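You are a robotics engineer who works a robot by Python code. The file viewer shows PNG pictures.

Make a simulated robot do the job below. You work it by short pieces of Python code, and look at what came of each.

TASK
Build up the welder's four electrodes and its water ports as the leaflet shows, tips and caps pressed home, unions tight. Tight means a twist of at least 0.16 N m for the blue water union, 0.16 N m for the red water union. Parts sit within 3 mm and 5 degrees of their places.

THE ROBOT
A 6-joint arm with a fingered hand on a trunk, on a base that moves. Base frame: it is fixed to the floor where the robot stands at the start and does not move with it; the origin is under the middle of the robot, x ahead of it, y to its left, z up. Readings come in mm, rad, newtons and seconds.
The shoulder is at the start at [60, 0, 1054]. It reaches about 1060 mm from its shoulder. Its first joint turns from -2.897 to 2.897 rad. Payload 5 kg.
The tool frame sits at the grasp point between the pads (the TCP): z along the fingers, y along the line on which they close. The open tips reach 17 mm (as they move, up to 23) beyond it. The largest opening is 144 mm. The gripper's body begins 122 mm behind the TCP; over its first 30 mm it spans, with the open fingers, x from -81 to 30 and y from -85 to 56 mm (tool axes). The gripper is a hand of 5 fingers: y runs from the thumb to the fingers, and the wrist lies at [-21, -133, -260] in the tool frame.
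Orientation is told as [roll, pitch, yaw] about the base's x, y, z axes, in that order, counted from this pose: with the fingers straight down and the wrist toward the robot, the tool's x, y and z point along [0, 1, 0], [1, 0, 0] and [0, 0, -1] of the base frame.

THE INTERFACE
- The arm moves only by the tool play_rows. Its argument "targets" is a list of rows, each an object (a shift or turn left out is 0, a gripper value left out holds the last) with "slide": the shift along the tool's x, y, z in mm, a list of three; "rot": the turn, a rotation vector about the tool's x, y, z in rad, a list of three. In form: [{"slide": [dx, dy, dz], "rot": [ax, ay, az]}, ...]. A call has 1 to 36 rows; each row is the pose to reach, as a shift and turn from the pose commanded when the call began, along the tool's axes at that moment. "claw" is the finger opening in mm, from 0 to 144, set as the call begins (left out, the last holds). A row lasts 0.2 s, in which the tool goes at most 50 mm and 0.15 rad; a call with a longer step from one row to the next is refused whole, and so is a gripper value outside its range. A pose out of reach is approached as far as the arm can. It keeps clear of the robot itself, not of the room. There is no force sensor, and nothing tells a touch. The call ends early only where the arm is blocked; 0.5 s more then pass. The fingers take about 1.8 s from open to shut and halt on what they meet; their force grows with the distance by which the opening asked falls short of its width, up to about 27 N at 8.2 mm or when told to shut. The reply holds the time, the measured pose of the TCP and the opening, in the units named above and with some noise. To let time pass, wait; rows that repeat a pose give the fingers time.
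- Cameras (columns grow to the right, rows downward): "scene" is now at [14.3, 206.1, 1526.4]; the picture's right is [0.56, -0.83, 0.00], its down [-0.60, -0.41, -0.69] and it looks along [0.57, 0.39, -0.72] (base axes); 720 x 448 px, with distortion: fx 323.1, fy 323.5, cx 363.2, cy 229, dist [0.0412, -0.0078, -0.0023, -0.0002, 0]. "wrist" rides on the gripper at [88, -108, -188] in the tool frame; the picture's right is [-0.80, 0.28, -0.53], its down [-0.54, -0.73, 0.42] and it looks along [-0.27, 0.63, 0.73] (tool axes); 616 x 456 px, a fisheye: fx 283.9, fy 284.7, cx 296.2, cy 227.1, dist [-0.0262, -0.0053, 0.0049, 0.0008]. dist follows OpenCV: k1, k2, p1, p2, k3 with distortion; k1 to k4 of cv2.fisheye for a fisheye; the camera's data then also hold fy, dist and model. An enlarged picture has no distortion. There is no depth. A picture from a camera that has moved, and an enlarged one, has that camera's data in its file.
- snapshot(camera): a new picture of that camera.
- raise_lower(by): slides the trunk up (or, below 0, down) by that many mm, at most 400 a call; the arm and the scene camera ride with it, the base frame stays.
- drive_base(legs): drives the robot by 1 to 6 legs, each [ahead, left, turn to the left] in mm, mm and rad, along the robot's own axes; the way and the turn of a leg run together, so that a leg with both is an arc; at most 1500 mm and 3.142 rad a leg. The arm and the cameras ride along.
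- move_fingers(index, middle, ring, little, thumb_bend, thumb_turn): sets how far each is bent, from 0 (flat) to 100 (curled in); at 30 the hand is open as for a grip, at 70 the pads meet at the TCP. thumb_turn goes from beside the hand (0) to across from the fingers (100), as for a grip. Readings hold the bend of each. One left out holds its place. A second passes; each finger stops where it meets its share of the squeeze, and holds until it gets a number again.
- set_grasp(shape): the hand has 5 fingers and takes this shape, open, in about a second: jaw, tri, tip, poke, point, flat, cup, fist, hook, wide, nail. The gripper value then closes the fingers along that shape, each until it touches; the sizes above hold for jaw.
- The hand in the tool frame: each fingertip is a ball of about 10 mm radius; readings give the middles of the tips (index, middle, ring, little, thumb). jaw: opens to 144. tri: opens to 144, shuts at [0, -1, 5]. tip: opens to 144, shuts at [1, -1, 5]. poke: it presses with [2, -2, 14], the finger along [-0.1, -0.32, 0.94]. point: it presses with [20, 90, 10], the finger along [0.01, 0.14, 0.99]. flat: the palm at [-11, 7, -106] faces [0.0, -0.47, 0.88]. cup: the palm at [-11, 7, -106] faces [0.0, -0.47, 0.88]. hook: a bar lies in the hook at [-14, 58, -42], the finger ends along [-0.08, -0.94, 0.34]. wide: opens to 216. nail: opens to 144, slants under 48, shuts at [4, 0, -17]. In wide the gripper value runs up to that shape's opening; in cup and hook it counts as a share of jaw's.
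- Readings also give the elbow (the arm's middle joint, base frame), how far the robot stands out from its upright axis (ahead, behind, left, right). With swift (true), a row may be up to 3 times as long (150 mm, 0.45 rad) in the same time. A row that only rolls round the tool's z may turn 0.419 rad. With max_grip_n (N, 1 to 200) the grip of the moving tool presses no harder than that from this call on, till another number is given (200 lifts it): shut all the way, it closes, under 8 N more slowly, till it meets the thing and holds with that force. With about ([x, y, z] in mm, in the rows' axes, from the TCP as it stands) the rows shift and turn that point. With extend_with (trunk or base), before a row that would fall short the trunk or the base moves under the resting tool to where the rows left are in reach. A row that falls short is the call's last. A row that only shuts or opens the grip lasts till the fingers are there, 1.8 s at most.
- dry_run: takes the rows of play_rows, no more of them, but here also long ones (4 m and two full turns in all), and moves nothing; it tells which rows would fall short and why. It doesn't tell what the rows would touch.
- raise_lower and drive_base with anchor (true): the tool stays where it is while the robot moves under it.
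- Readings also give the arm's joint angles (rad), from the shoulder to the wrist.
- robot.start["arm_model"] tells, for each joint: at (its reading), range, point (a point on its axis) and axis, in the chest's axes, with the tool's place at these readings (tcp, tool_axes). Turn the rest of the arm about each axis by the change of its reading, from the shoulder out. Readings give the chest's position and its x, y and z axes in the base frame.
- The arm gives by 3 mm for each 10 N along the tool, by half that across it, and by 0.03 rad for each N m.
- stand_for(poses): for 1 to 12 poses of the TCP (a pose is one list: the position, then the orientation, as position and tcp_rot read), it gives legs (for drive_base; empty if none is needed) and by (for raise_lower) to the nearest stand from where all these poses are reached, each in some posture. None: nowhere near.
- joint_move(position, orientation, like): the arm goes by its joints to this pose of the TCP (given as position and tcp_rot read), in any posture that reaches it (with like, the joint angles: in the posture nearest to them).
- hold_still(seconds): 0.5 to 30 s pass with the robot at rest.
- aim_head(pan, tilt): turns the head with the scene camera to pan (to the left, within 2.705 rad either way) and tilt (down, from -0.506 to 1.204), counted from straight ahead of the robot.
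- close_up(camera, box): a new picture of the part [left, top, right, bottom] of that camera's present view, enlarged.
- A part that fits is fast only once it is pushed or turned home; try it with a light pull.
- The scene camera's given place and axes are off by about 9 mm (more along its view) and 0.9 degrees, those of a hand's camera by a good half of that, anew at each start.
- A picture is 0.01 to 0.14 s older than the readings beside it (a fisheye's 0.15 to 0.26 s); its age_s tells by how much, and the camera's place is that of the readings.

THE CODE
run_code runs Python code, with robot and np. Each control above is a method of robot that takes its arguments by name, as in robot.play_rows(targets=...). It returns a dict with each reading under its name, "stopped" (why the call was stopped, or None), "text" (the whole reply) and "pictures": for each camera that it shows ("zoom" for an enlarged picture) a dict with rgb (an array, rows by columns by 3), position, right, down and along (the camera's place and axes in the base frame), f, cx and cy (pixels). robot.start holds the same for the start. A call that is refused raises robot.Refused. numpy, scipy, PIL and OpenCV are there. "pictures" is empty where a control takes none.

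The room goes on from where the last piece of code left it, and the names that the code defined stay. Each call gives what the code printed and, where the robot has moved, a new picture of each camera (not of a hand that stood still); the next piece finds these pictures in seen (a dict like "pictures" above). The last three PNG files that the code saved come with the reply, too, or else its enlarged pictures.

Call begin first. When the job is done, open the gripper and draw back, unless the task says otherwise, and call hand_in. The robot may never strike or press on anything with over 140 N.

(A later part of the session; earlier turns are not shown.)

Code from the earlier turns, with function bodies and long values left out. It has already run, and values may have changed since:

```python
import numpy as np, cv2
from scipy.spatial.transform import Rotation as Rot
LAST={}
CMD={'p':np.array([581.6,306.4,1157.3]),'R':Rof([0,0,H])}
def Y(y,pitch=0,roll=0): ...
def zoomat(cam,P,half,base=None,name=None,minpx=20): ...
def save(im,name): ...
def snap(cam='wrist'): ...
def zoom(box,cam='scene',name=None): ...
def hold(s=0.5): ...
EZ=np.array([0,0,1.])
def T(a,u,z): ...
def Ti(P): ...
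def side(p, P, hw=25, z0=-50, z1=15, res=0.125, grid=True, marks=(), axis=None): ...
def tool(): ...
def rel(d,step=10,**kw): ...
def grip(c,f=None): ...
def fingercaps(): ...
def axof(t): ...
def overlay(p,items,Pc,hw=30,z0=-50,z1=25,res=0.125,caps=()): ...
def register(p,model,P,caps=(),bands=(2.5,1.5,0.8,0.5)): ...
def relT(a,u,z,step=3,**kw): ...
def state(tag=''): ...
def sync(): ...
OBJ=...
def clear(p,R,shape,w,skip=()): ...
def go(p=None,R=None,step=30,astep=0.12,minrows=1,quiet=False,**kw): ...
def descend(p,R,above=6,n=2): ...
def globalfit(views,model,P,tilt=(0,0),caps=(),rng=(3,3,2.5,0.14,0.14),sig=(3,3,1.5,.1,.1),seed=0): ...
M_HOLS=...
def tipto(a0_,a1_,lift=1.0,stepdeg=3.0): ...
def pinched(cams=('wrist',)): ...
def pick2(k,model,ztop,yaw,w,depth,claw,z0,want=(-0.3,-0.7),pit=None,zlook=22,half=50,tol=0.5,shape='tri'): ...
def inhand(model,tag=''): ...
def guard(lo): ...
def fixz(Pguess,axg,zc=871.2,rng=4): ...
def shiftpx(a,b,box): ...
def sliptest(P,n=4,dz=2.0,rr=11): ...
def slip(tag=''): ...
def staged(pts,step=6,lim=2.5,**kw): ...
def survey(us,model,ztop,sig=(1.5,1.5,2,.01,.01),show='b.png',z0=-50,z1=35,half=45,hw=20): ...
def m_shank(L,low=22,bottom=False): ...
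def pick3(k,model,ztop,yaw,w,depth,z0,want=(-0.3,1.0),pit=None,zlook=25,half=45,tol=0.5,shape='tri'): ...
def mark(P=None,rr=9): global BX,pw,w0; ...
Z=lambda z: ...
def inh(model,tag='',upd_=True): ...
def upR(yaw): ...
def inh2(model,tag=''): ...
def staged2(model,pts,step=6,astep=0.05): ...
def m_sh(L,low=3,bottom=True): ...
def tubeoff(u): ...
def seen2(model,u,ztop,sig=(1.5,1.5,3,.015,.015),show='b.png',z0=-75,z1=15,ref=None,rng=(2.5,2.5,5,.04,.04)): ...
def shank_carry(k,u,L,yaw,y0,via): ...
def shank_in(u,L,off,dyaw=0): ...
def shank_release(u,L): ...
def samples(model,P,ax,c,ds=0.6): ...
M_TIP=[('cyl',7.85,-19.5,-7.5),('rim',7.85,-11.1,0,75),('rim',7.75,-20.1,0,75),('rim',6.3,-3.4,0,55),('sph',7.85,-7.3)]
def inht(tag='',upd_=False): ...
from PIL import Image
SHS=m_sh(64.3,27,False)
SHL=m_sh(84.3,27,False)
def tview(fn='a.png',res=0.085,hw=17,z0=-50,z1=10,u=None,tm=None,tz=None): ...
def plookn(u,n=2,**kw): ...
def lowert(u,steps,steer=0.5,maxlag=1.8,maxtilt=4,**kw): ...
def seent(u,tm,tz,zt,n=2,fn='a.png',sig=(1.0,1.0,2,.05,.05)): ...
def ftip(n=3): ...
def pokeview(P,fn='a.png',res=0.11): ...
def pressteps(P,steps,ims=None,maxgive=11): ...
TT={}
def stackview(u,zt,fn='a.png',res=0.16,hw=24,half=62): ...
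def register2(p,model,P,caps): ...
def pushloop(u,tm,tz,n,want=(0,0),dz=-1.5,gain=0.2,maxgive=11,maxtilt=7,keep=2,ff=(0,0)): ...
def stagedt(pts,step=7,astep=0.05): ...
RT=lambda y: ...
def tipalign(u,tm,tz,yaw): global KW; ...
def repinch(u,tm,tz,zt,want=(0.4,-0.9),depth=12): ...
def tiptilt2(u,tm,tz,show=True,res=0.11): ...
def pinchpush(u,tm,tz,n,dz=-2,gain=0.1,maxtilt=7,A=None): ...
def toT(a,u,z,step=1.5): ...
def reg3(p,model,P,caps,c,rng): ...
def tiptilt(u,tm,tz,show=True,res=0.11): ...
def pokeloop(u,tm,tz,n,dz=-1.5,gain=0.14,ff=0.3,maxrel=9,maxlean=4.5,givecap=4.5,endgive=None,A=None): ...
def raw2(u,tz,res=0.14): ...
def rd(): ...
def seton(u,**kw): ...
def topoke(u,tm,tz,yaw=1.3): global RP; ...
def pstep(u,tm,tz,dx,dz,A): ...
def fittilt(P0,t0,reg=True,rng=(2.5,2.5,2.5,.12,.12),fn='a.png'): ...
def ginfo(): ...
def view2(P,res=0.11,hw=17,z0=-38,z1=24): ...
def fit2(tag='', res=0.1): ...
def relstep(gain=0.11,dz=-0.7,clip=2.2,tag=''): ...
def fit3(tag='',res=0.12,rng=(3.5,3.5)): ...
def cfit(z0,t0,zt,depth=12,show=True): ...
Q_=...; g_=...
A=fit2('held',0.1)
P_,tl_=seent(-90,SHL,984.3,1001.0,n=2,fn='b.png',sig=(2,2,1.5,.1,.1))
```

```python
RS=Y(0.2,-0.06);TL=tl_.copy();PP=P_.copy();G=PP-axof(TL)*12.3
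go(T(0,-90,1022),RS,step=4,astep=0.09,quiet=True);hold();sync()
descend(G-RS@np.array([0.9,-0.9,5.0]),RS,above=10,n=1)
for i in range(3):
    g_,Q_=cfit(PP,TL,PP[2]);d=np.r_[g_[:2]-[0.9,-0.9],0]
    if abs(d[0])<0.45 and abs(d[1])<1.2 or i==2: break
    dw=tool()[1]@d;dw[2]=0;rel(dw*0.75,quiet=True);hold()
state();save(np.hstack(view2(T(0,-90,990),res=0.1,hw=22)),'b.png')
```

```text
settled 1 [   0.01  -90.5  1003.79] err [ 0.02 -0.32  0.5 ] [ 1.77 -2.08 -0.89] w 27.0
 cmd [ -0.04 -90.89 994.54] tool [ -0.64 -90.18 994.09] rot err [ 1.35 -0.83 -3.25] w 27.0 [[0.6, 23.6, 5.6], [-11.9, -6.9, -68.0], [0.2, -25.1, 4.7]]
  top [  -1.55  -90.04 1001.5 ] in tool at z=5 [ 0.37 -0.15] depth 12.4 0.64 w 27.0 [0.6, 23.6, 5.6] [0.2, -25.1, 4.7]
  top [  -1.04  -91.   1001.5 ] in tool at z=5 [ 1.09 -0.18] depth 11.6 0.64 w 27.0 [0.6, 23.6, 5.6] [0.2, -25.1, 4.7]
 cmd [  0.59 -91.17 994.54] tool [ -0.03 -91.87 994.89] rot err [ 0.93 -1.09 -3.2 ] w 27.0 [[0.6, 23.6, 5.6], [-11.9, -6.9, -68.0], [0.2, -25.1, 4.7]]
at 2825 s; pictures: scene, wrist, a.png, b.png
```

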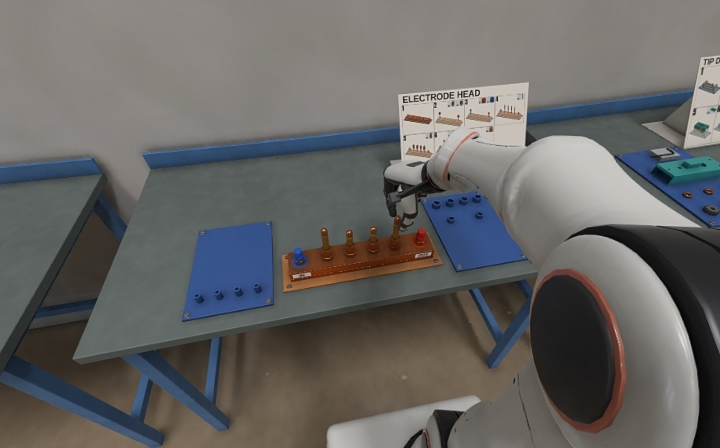

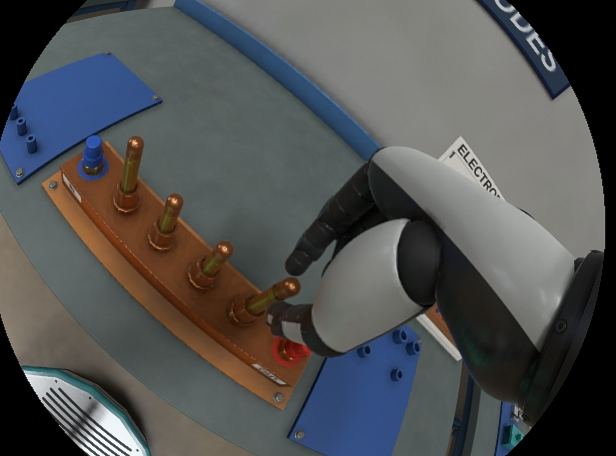

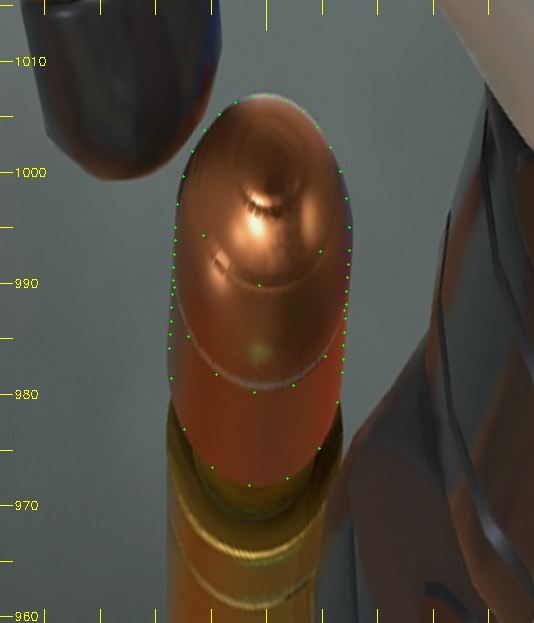

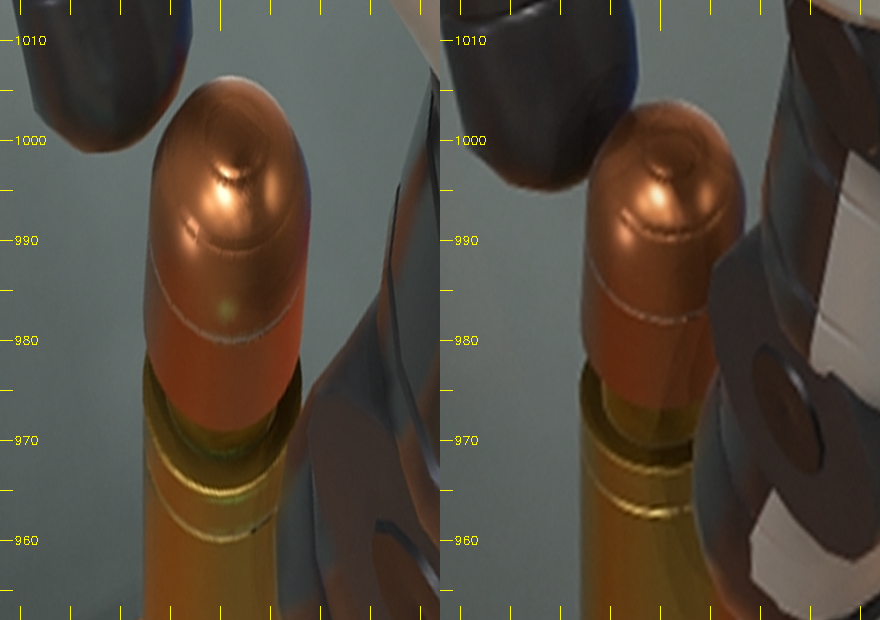

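```python
relT(0,0,-0.5);hold()
grip(0,7);g_,Q_=cfit(Q_,TL,PP[2],show=False)
grip(0,14);g_,Q_=cfit(Q_,TL,PP[2],show=False)
def rock(ang,dz=0,H=None):
    tp_,tR=tool();yh=tR[:,1].copy();yh[2]=0;yh/=np.linalg.norm(yh)
    H=T(0,-90,982.5) if H is None else H
    Q=Rot.from_rotvec(np.cross(EZ,yh)*ang).as_matrix()
    go(CMD['p']+(H+Q@(tp_-H))-tp_+EZ*dz,Q@CMD['R'],step=1.2,astep=0.025,quiet=True);hold()
    tp_,tR=tool();print('  give',round(tp_[2]-CMD['p'][2],1),'tcp',Ti(tp_),'w',LAST['width'],LAST['fingertips'][0],LAST['fingertips'][4])
def v2(): return view2(T(0,-90,990),res=0.125,hw=16)
A=v2()
if abs(g_[0]-0.9)<1.5 and LAST['width']>8:
    rock(0.03,-2.0);A+=v2()
    if LAST['width']>8: rock(0.06,-0.7);A+=v2()
save(np.hstack(A),'a.png')
```

```text
grip 9.6 [66.0, 98.0, 100.0, 100.0, 67.0, 100.0] [[0.5, 14.2, 6.5], [-12.2, -4.6, -78.0], [0.3, -16.8, 4.6]] None
  top [  -0.86  -90.16 1001.5 ] in tool at z=5 [1.16 0.35] depth 13.1 0.54 w 9.6 [0.5, 14.2, 6.5] [0.3, -16.8, 4.6]
 grip 9.0 [66.0, 100.0, 100.0, 100.0, 67.0, 100.0] [[2.3, 14.7, 6.5], [-12.6, -2.2, -83.4], [0.3, -16.0, 3.7]] None
  top [  -0.26  -89.52 1001.5 ] in tool at z=5 [1.67 1.01] depth 13.0 0.52 w 9.0 [2.3, 14.7, 6.5] [0.3, -16.0, 3.7]
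  give 1.4 tcp [  0.23 -91.07 993.4 ] w 9.0 [2.3, 14.7, 6.5] [0.3, -16.0, 3.7]
  give 1.6 tcp [  0.9  -91.76 992.89] w 8.5 [2.3, 14.7, 6.5] [0.8, -15.9, 4.1]
at 2832 s; pictures: scene, wrist, a.png
```

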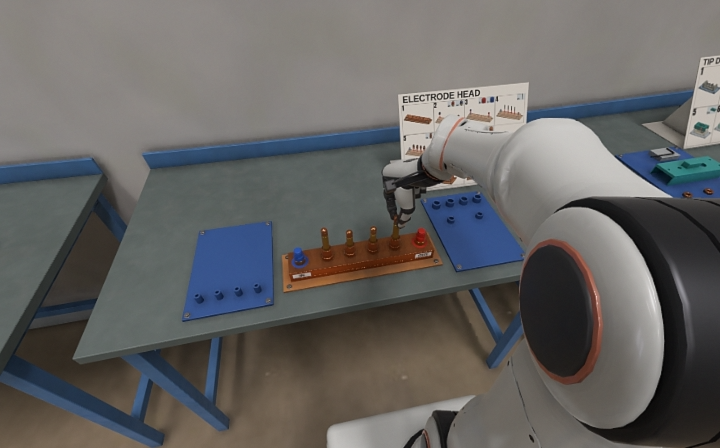

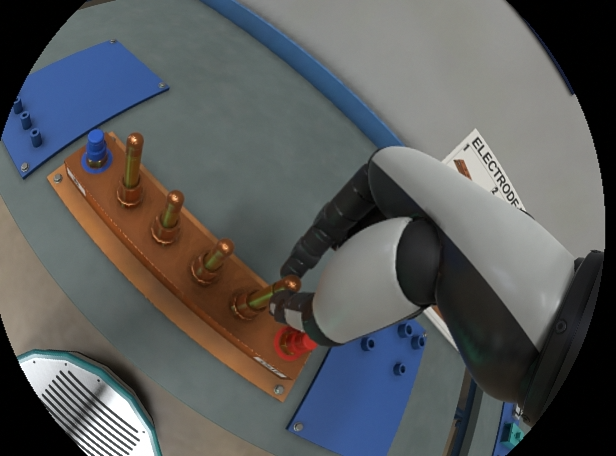

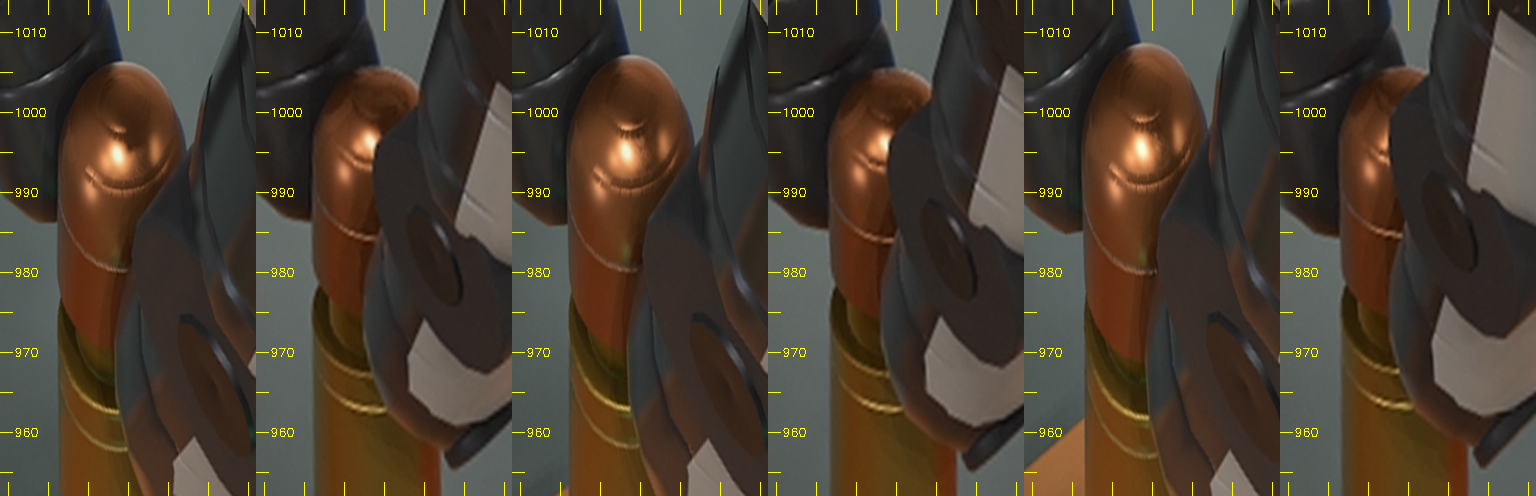

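```python
S2=dict(N=T(0,-90,984.3),ts=np.zeros(2),t=np.radians([2,-1]),P=T(0.5,-90.3,1001.3),h=1.3)
A=fit2('rocked',0.12)
grip(0,19);g_,Q_=cfit(S2['P'],S2['t'],1001.3,show=False)
if LAST['width']>7.5:
    rock(0.0,-2.0);A+=fit2('load',0.12)
save(np.hstack(A),'a.png')
```

```text
rocked nose [  0.68 -89.7  984.2 ] lean [ 2.35 -0.65] 0.63 | tip tilt [ 7.92 -1.44] hinge-nose [-0.2  -0.02 -2.35] 0.51 | G in tool [1.57 1.33 1.19] give 1.6 w 8.5 [2.3, 14.7, 6.5] [0.8, -15.9, 4.1]
 grip 8.9 [67.0, 100.0, 100.0, 100.0, 68.0, 100.0] [[2.3, 14.7, 6.5], [-12.6, -2.2, -83.4], [1.7, -16.1, 3.8]] None
  top [   2.94  -90.04 1000.07] in tool at z=5 [1.98 0.89] depth 12.4 0.59 w 8.9 [2.3, 14.7, 6.5] [1.7, -16.1, 3.8]
  give 2.3 tcp [  0.92 -90.41 991.64] w 8.9 [2.3, 14.7, 6.5] [1.7, -16.1, 3.8]
  load nose [  1.96 -89.01 983.74] lean [0.63 0.84] 0.58 | tip tilt [5.01 0.84] hinge-nose [-0.69  0.04 -4.57] 0.44 | G in tool [1.3  1.59 2.56] give 2.3 w 8.9 [2.3, 14.7, 6.5] [1.7, -16.1, 3.8]
at 2834 s; pictures: scene, wrist, a.png
```

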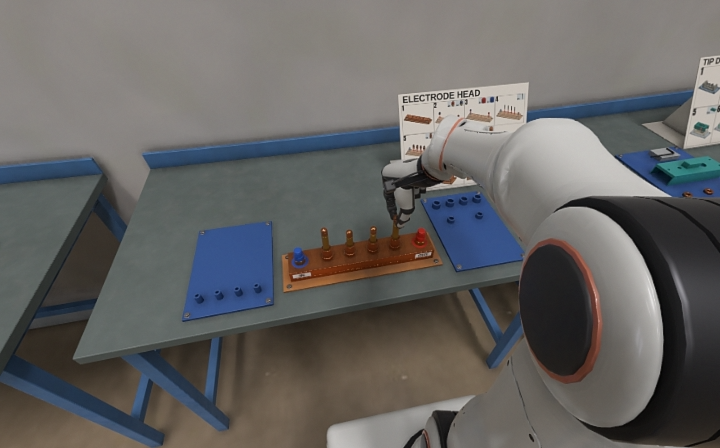

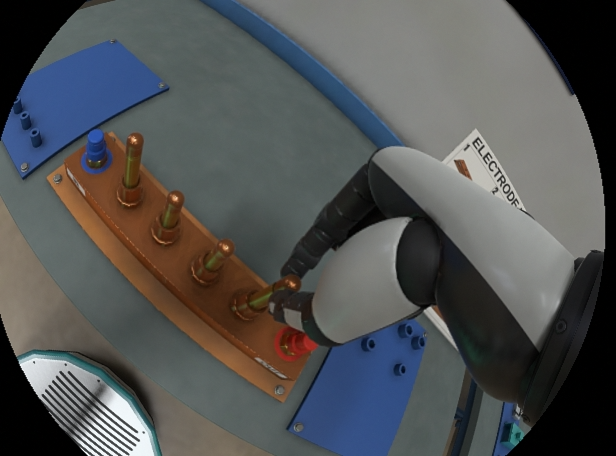

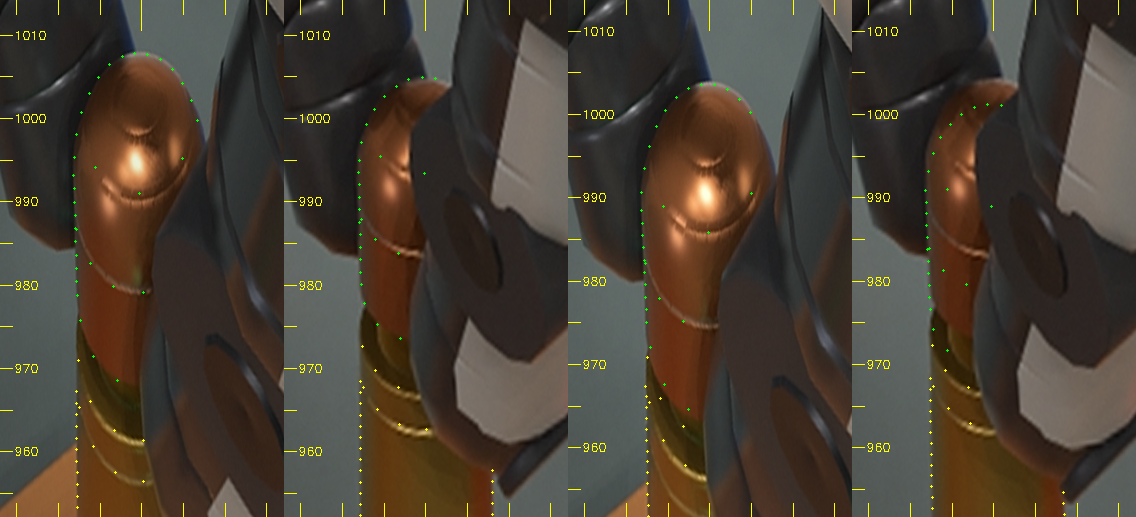

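```python
rock(-0.04,-1.8);A=v2()
if LAST['width']>7.5: rock(-0.05,-1.2);A+=v2()
save(np.hstack(A),'a.png')
```

```text
give 3.9 tcp [  2.17 -92.05 991.46] w 8.9 [2.3, 14.7, 6.5] [1.7, -16.1, 3.8]
  give 4.5 tcp [  0.71 -92.95 990.94] w 8.9 [2.3, 14.7, 6.5] [1.0, -16.0, 3.8]
at 2836 s; pictures: scene, wrist, a.png
```

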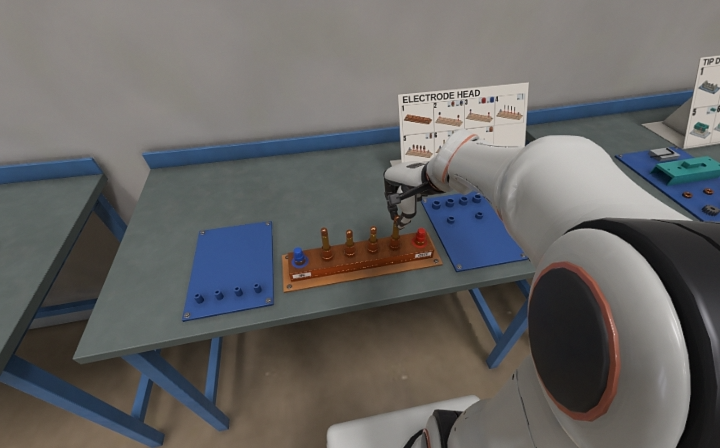

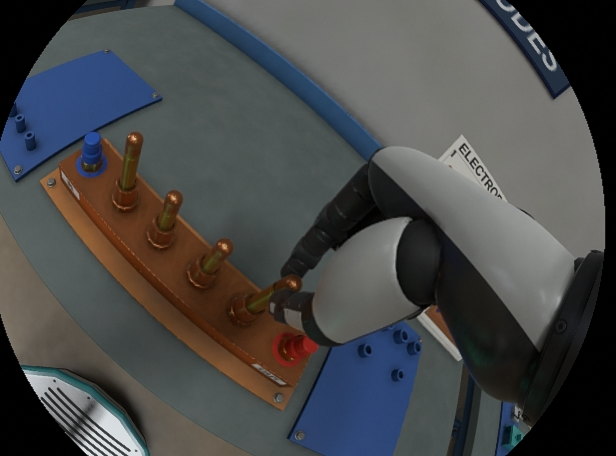

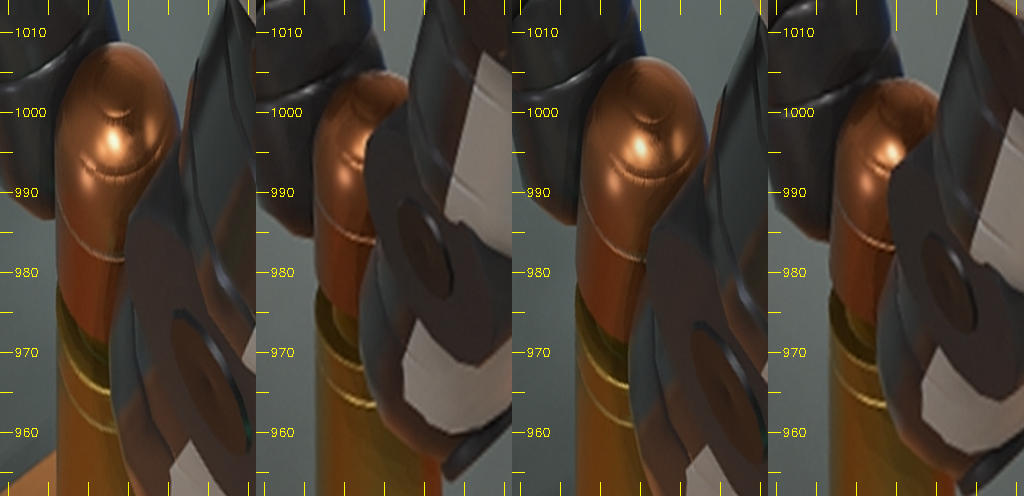

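```python
grip(0,25);A=[]
if LAST['width']>7.5: rock(-0.05,-1.2);A+=v2()
if LAST['width']>7.5: rock(-0.03,-1.2);A+=v2()
save(np.hstack(A),'a.png')
```

```text
grip 9.6 [67.0, 100.0, 100.0, 100.0, 67.0, 100.0] [[1.0, 13.9, 6.2], [-12.6, -2.2, -83.4], [0.7, -14.8, 3.2]] None
  give 4.2 tcp [  0.65 -91.79 989.41] w 9.6 [1.0, 13.9, 6.2] [0.7, -14.8, 3.2]
  give 4.6 tcp [ -0.04 -92.24 988.66] w 9.6 [2.1, 13.6, 5.8] [0.7, -14.8, 3.2]
at 2840 s; pictures: scene, wrist, a.png
```

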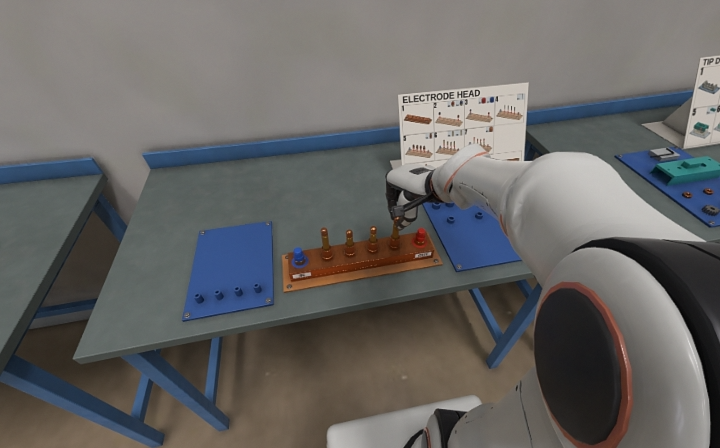

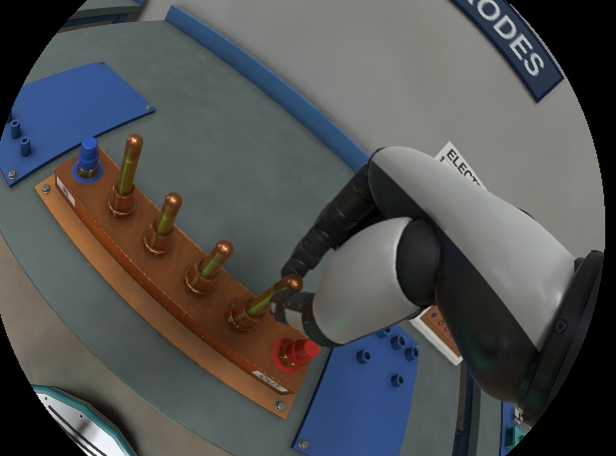

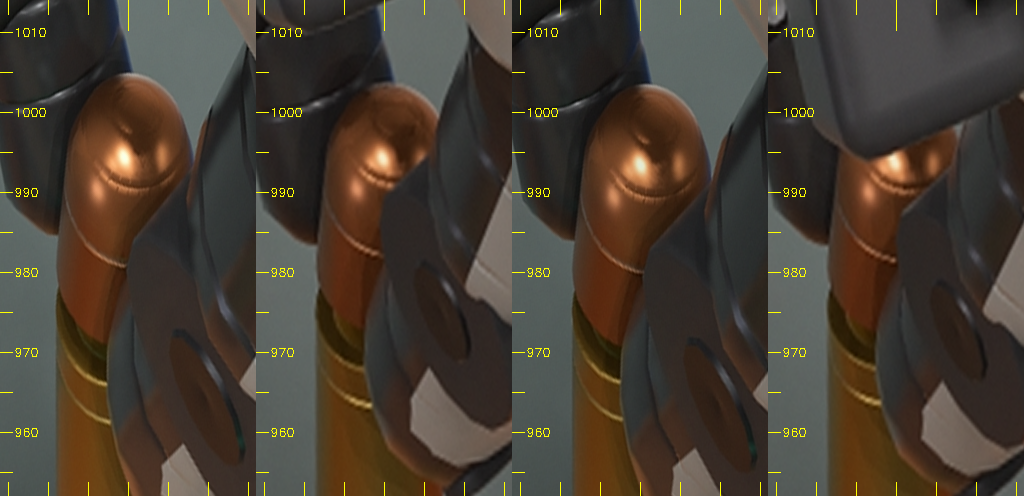

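```python
A=[]
rock(0.05,-1.6);A+=v2()
if LAST['width']>7.5: rock(0.04,-1.6);A+=v2()
save(np.hstack(A),'a.png')
```

```text
give 5.3 tcp [  0.53 -92.12 987.79] w 9.6 [2.1, 13.6, 5.8] [0.7, -14.8, 3.2]
  give 3.4 tcp [  1.17 -91.78 984.24] w 9.6 [2.1, 13.6, 5.8] [0.7, -14.8, 3.2]
at 2842 s; pictures: scene, wrist, a.png
```

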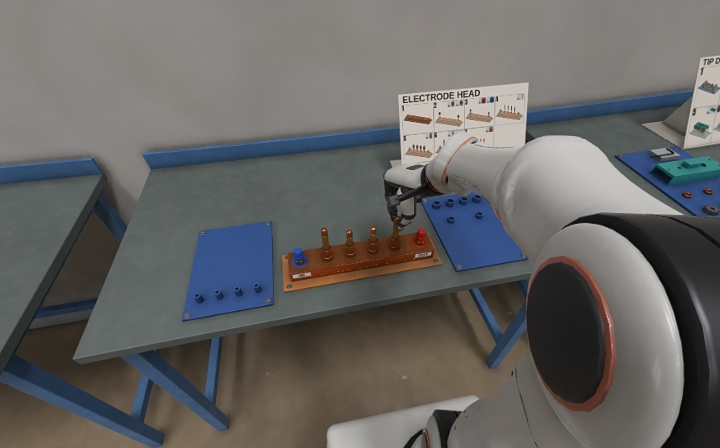

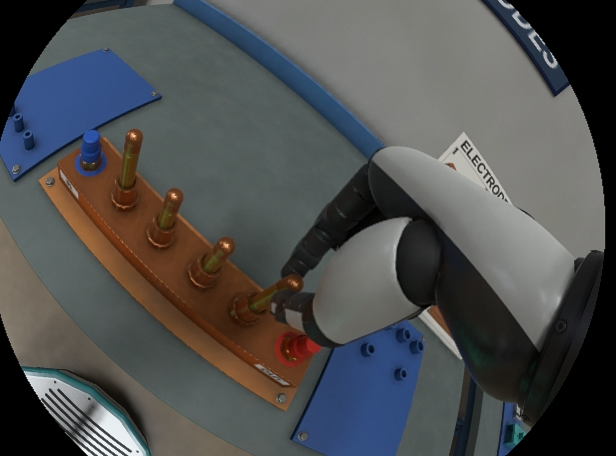

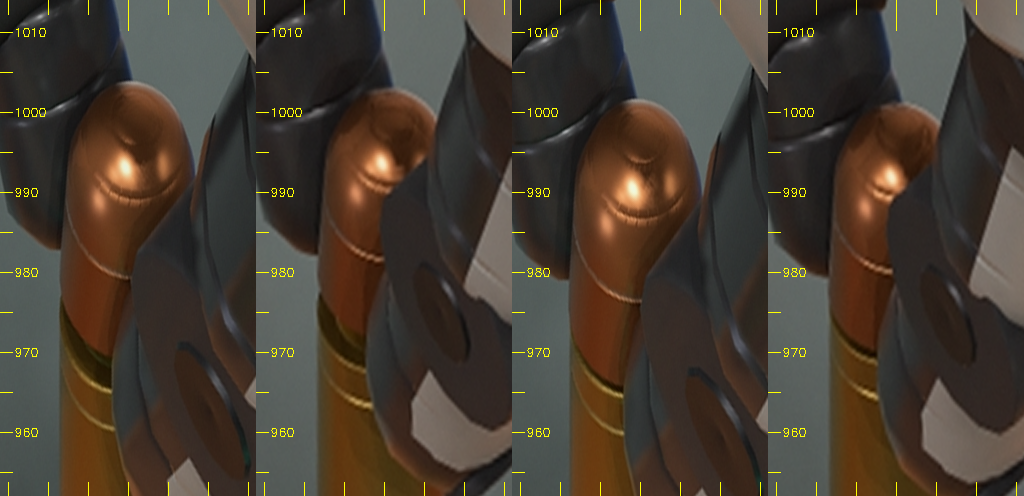

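```python
A=[]
rock(0.0,-2.2);A+=v2()
if LAST['width']>7.5: rock(0.0,-2.0);A+=v2()
save(np.hstack(A),'a.png')
```

```text
give 5.1 tcp [  0.6  -91.49 983.75] w 9.6 [2.1, 13.6, 5.8] [0.1, -14.9, 4.0]
  give 6.3 tcp [  0.8  -91.95 982.98] w 9.9 [2.1, 13.6, 5.8] [0.1, -14.9, 4.0]
at 2845 s; pictures: scene, wrist, a.png
```

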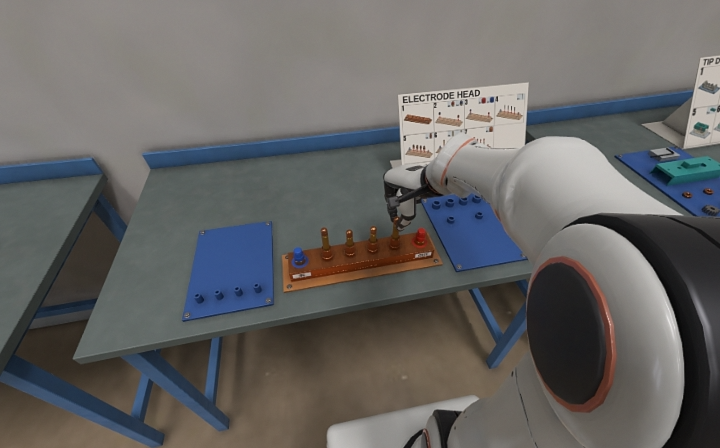

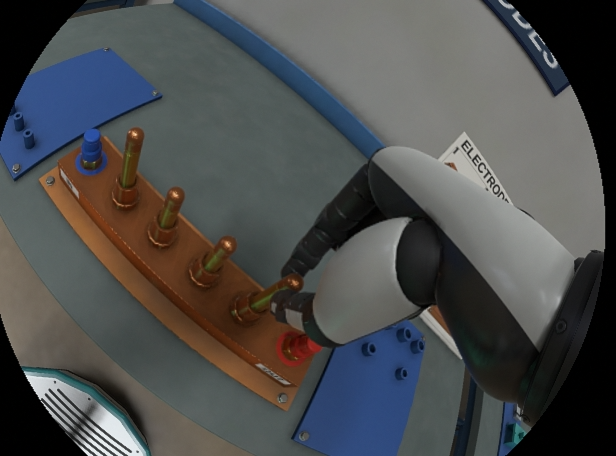

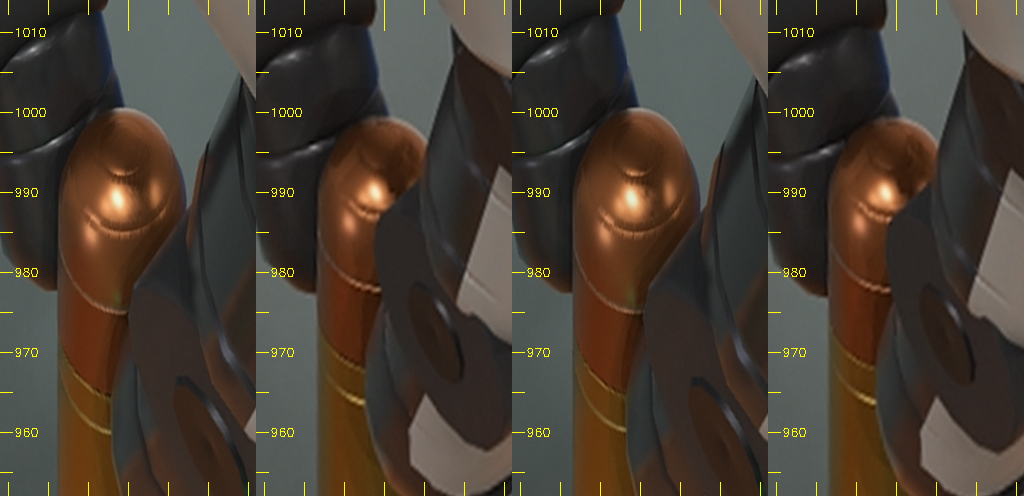

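```python
relT(0,0,6.3,step=1.5);hold();grip(0,8);state();A=v2()
relT(0,0,4.0,step=1);hold();state();A+=v2()
relT(0,0,-5.5,step=1);hold();state();A+=v2()
save(np.hstack(A),'a.png')
grip(27,7);hold(0.5);relT(0,0,36,step=5);hold()
OBJ['tip4']=[0,-90,8,995.5]
go(T(0,-90,1022),Y(1.25,-0.06),step=4,astep=0.09,quiet=True);hold()
P_,tl_=seent(-90,SHL,984.3,995.6,n=1,fn='b.png',sig=(1,1,1,.06,.06));stackview(-90,1000,'c.png',res=0.2,half=72);
```

```text
grip 10.9 [68.0, 100.0, 100.0, 100.0, 67.0, 100.0] [[1.2, 13.4, 4.8], [-12.6, -2.2, -83.4], [1.0, -16.8, 3.5]] None
 cmd [  0.66 -91.15 982.94] tool [  0.54 -89.63 984.15] rot err [ 2.67 -6.79 -6.1 ] w 10.9 [[1.2, 13.4, 4.8], [-12.6, -2.2, -83.4], [1.0, -16.8, 3.5]]
 cmd [  0.66 -91.15 986.94] tool [  1.06 -91.85 987.86] rot err [ 3.15 -5.31 -6.97] w 10.5 [[0.9, 14.0, 5.9], [-12.6, -2.2, -83.4], [2.1, -15.7, 3.9]]
 cmd [  0.66 -91.15 981.44] tool [  0.83 -90.91 983.62] rot err [ 4.57 -7.6  -7.23] w 10.5 [[0.9, 14.0, 5.9], [-12.6, -2.2, -83.4], [-0.6, -15.7, 3.7]]
 grip 25.9 [62.0, 93.0, 95.0, 96.0, 63.0, 100.0] [[-0.1, 23.3, 5.3], [-12.2, -4.6, -66.9], [-0.1, -24.5, 4.2]] None
 seen top [  0.37 -89.84 995.23] low [ -0.23 -89.91 974.84] tilt [1.68 0.19] [(70, 113), (93, 113), np.float64(0.53)]
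at 2861 s; pictures: scene, wrist, a.png, b.png, c.png
```

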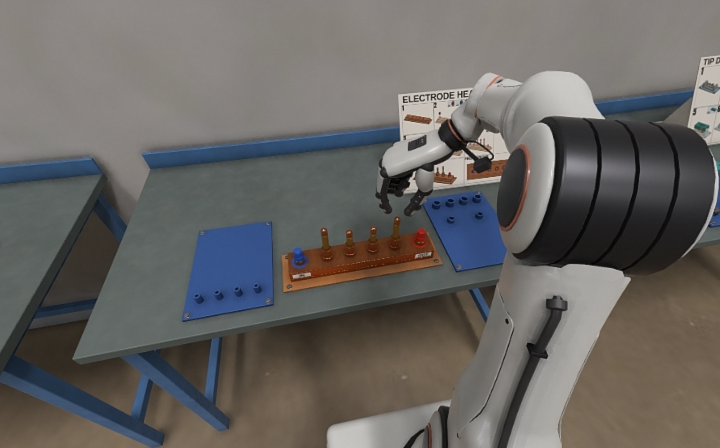

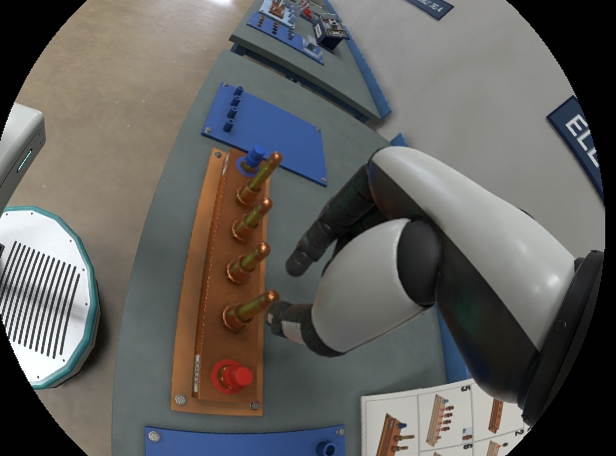

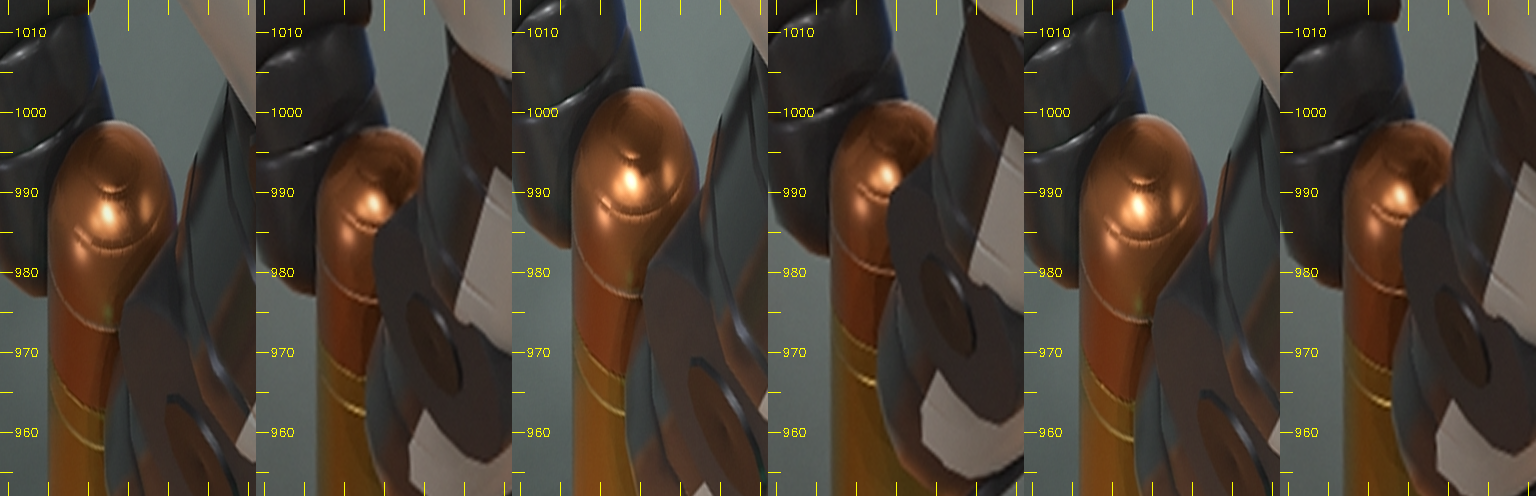

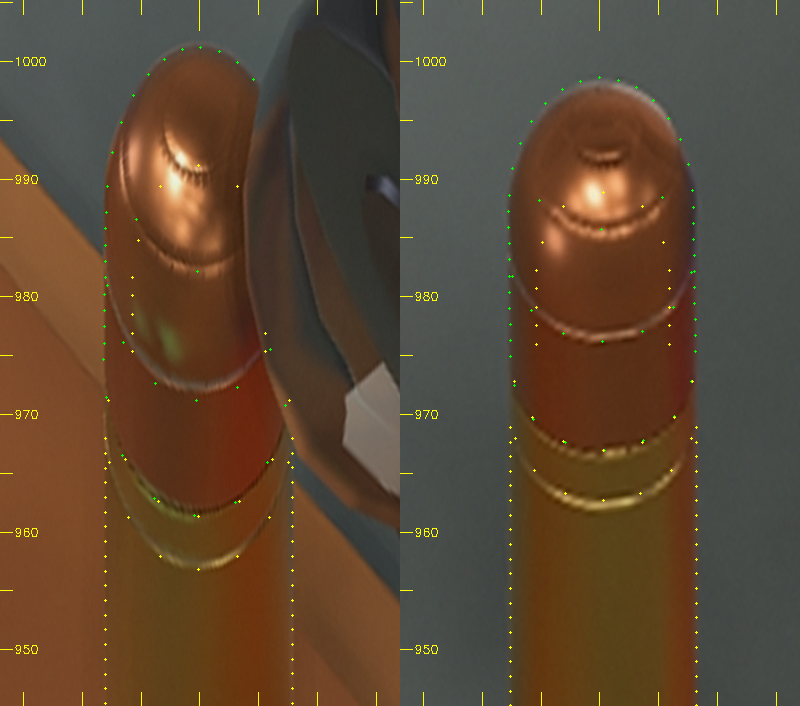

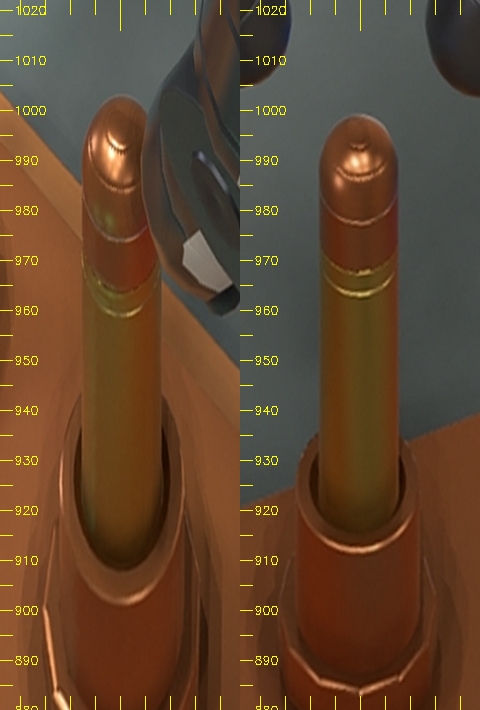

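```python
RI=Y(1.25,-0.06);IM=[];IS=[]
go(T(0,-90,1040),RI,step=8,quiet=True,claw=50,max_grip_n=200)
for u_,tz_ in ((-90,984.3),(-30,964.3),(30,964.3),(90,984.3)):
    go(T(45,u_,1040),RI,step=15,quiet=True);go(T(45,u_,tz_+25),RI,step=10,quiet=True);hold(0.7)
    tm_=SHL if tz_>970 else SHS;m_=[m for m in tm_ if m[1]>6];caps=fingercaps()
    z=zoomat('wrist',T(0,u_,tz_-6),18);z,d,info=register(z,m_,T(0,u_,tz_),caps,bands=(1.6,1.0,0.6,0.4))
    IM.append(side(z,T(0,u_,tz_),10,-26,-2,0.06)[0]);print(u_,d,info)
    z=zoomat('scene',T(0,u_,tz_-6),30);z,d,info=register(z,m_,T(0,u_,tz_),caps,bands=(1.6,1.0,0.6,0.4))
    IS.append(side(z,T(0,u_,tz_),10,-26,-2,0.06)[0])
    go(T(45,u_,1040),RI,step=15,quiet=True)
save(np.vstack([np.hstack(IM),np.hstack(IS)]),'a.png')
```

```text
-90 [ 0.23 -0.57  0.  ] [(171, 172)]
-30 [-0.7  -0.57  0.  ] [(106, 106)]
30 [-1.12 -0.5   0.  ] [(105, 106)]
90 [-0.2   0.08 -0.  ] [(82, 172)]
at 2880 s; pictures: scene, wrist, a.png
```

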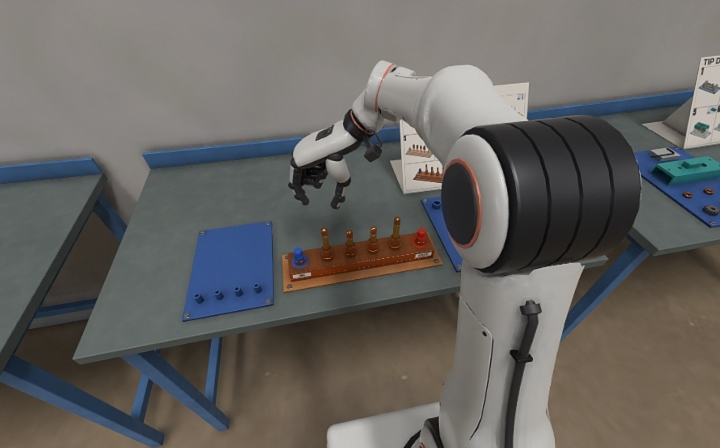

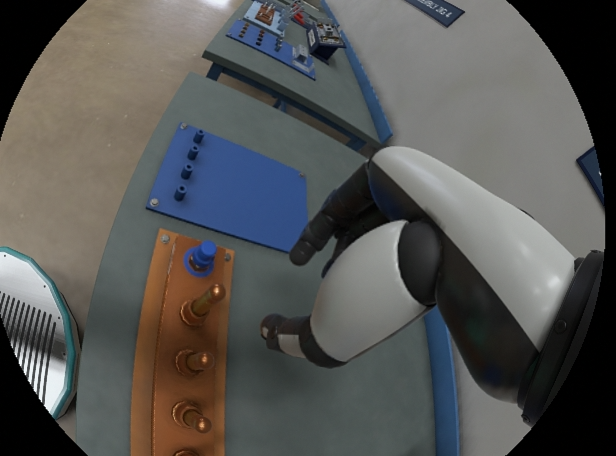

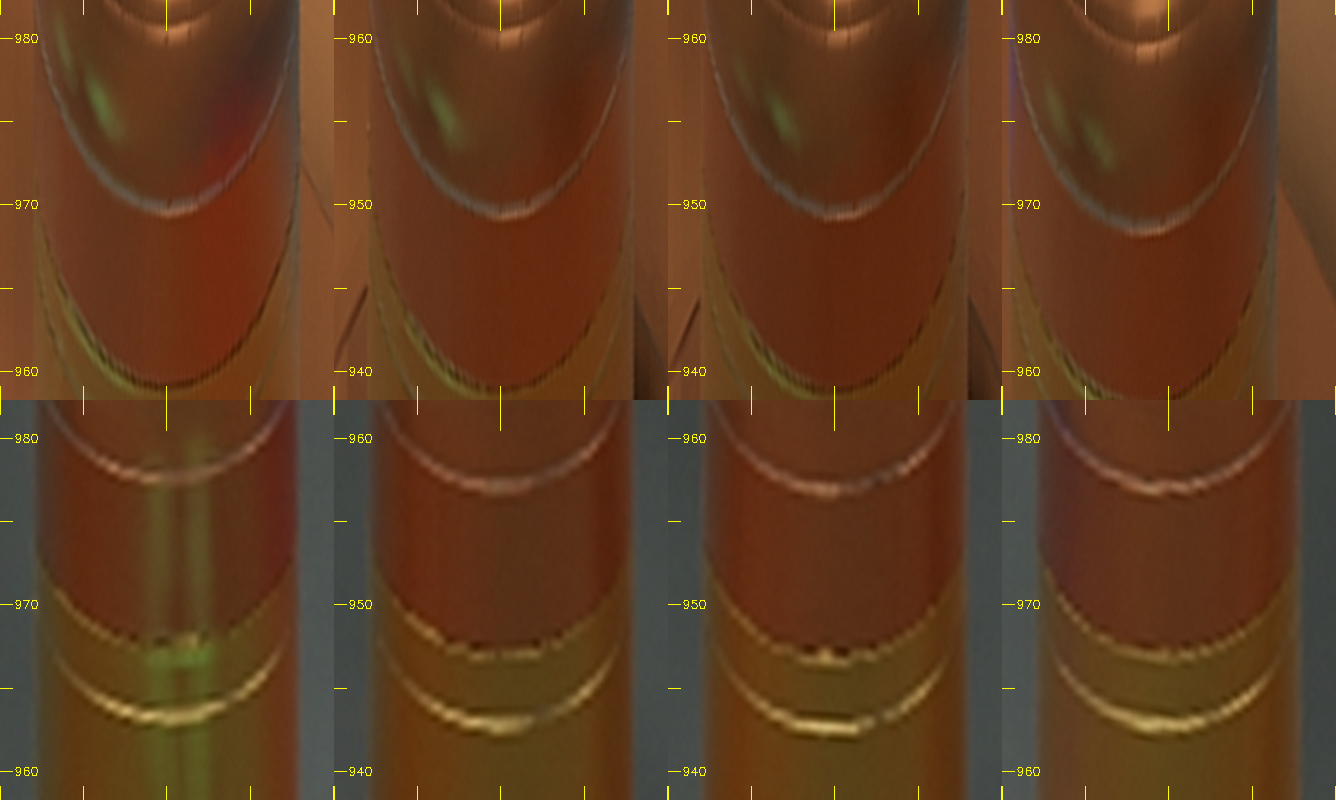

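```python
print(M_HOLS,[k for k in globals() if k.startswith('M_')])
go(T(70,90,1075),Y(1.5,0),step=15,quiet=True);go(T(75,-10,1075),Y(1.5,0),step=20,quiet=True);hold(1.0)
Image.fromarray(snap('wrist')['rgb']).resize((1232,912),Image.LANCZOS).save('a.png')
z=zoom([275,200,450,305],'scene');Image.fromarray(z['rgb']).save('b.png')
```

```text
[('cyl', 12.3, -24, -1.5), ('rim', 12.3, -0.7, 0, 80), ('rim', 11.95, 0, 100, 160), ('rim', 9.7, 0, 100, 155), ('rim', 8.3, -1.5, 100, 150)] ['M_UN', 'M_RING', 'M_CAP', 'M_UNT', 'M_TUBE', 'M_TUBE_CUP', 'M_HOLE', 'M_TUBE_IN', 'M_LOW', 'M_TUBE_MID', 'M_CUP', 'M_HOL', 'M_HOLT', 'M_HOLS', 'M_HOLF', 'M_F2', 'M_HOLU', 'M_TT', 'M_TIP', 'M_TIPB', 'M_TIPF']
at 2883 s; pictures: scene, wrist, a.png, b.png
```

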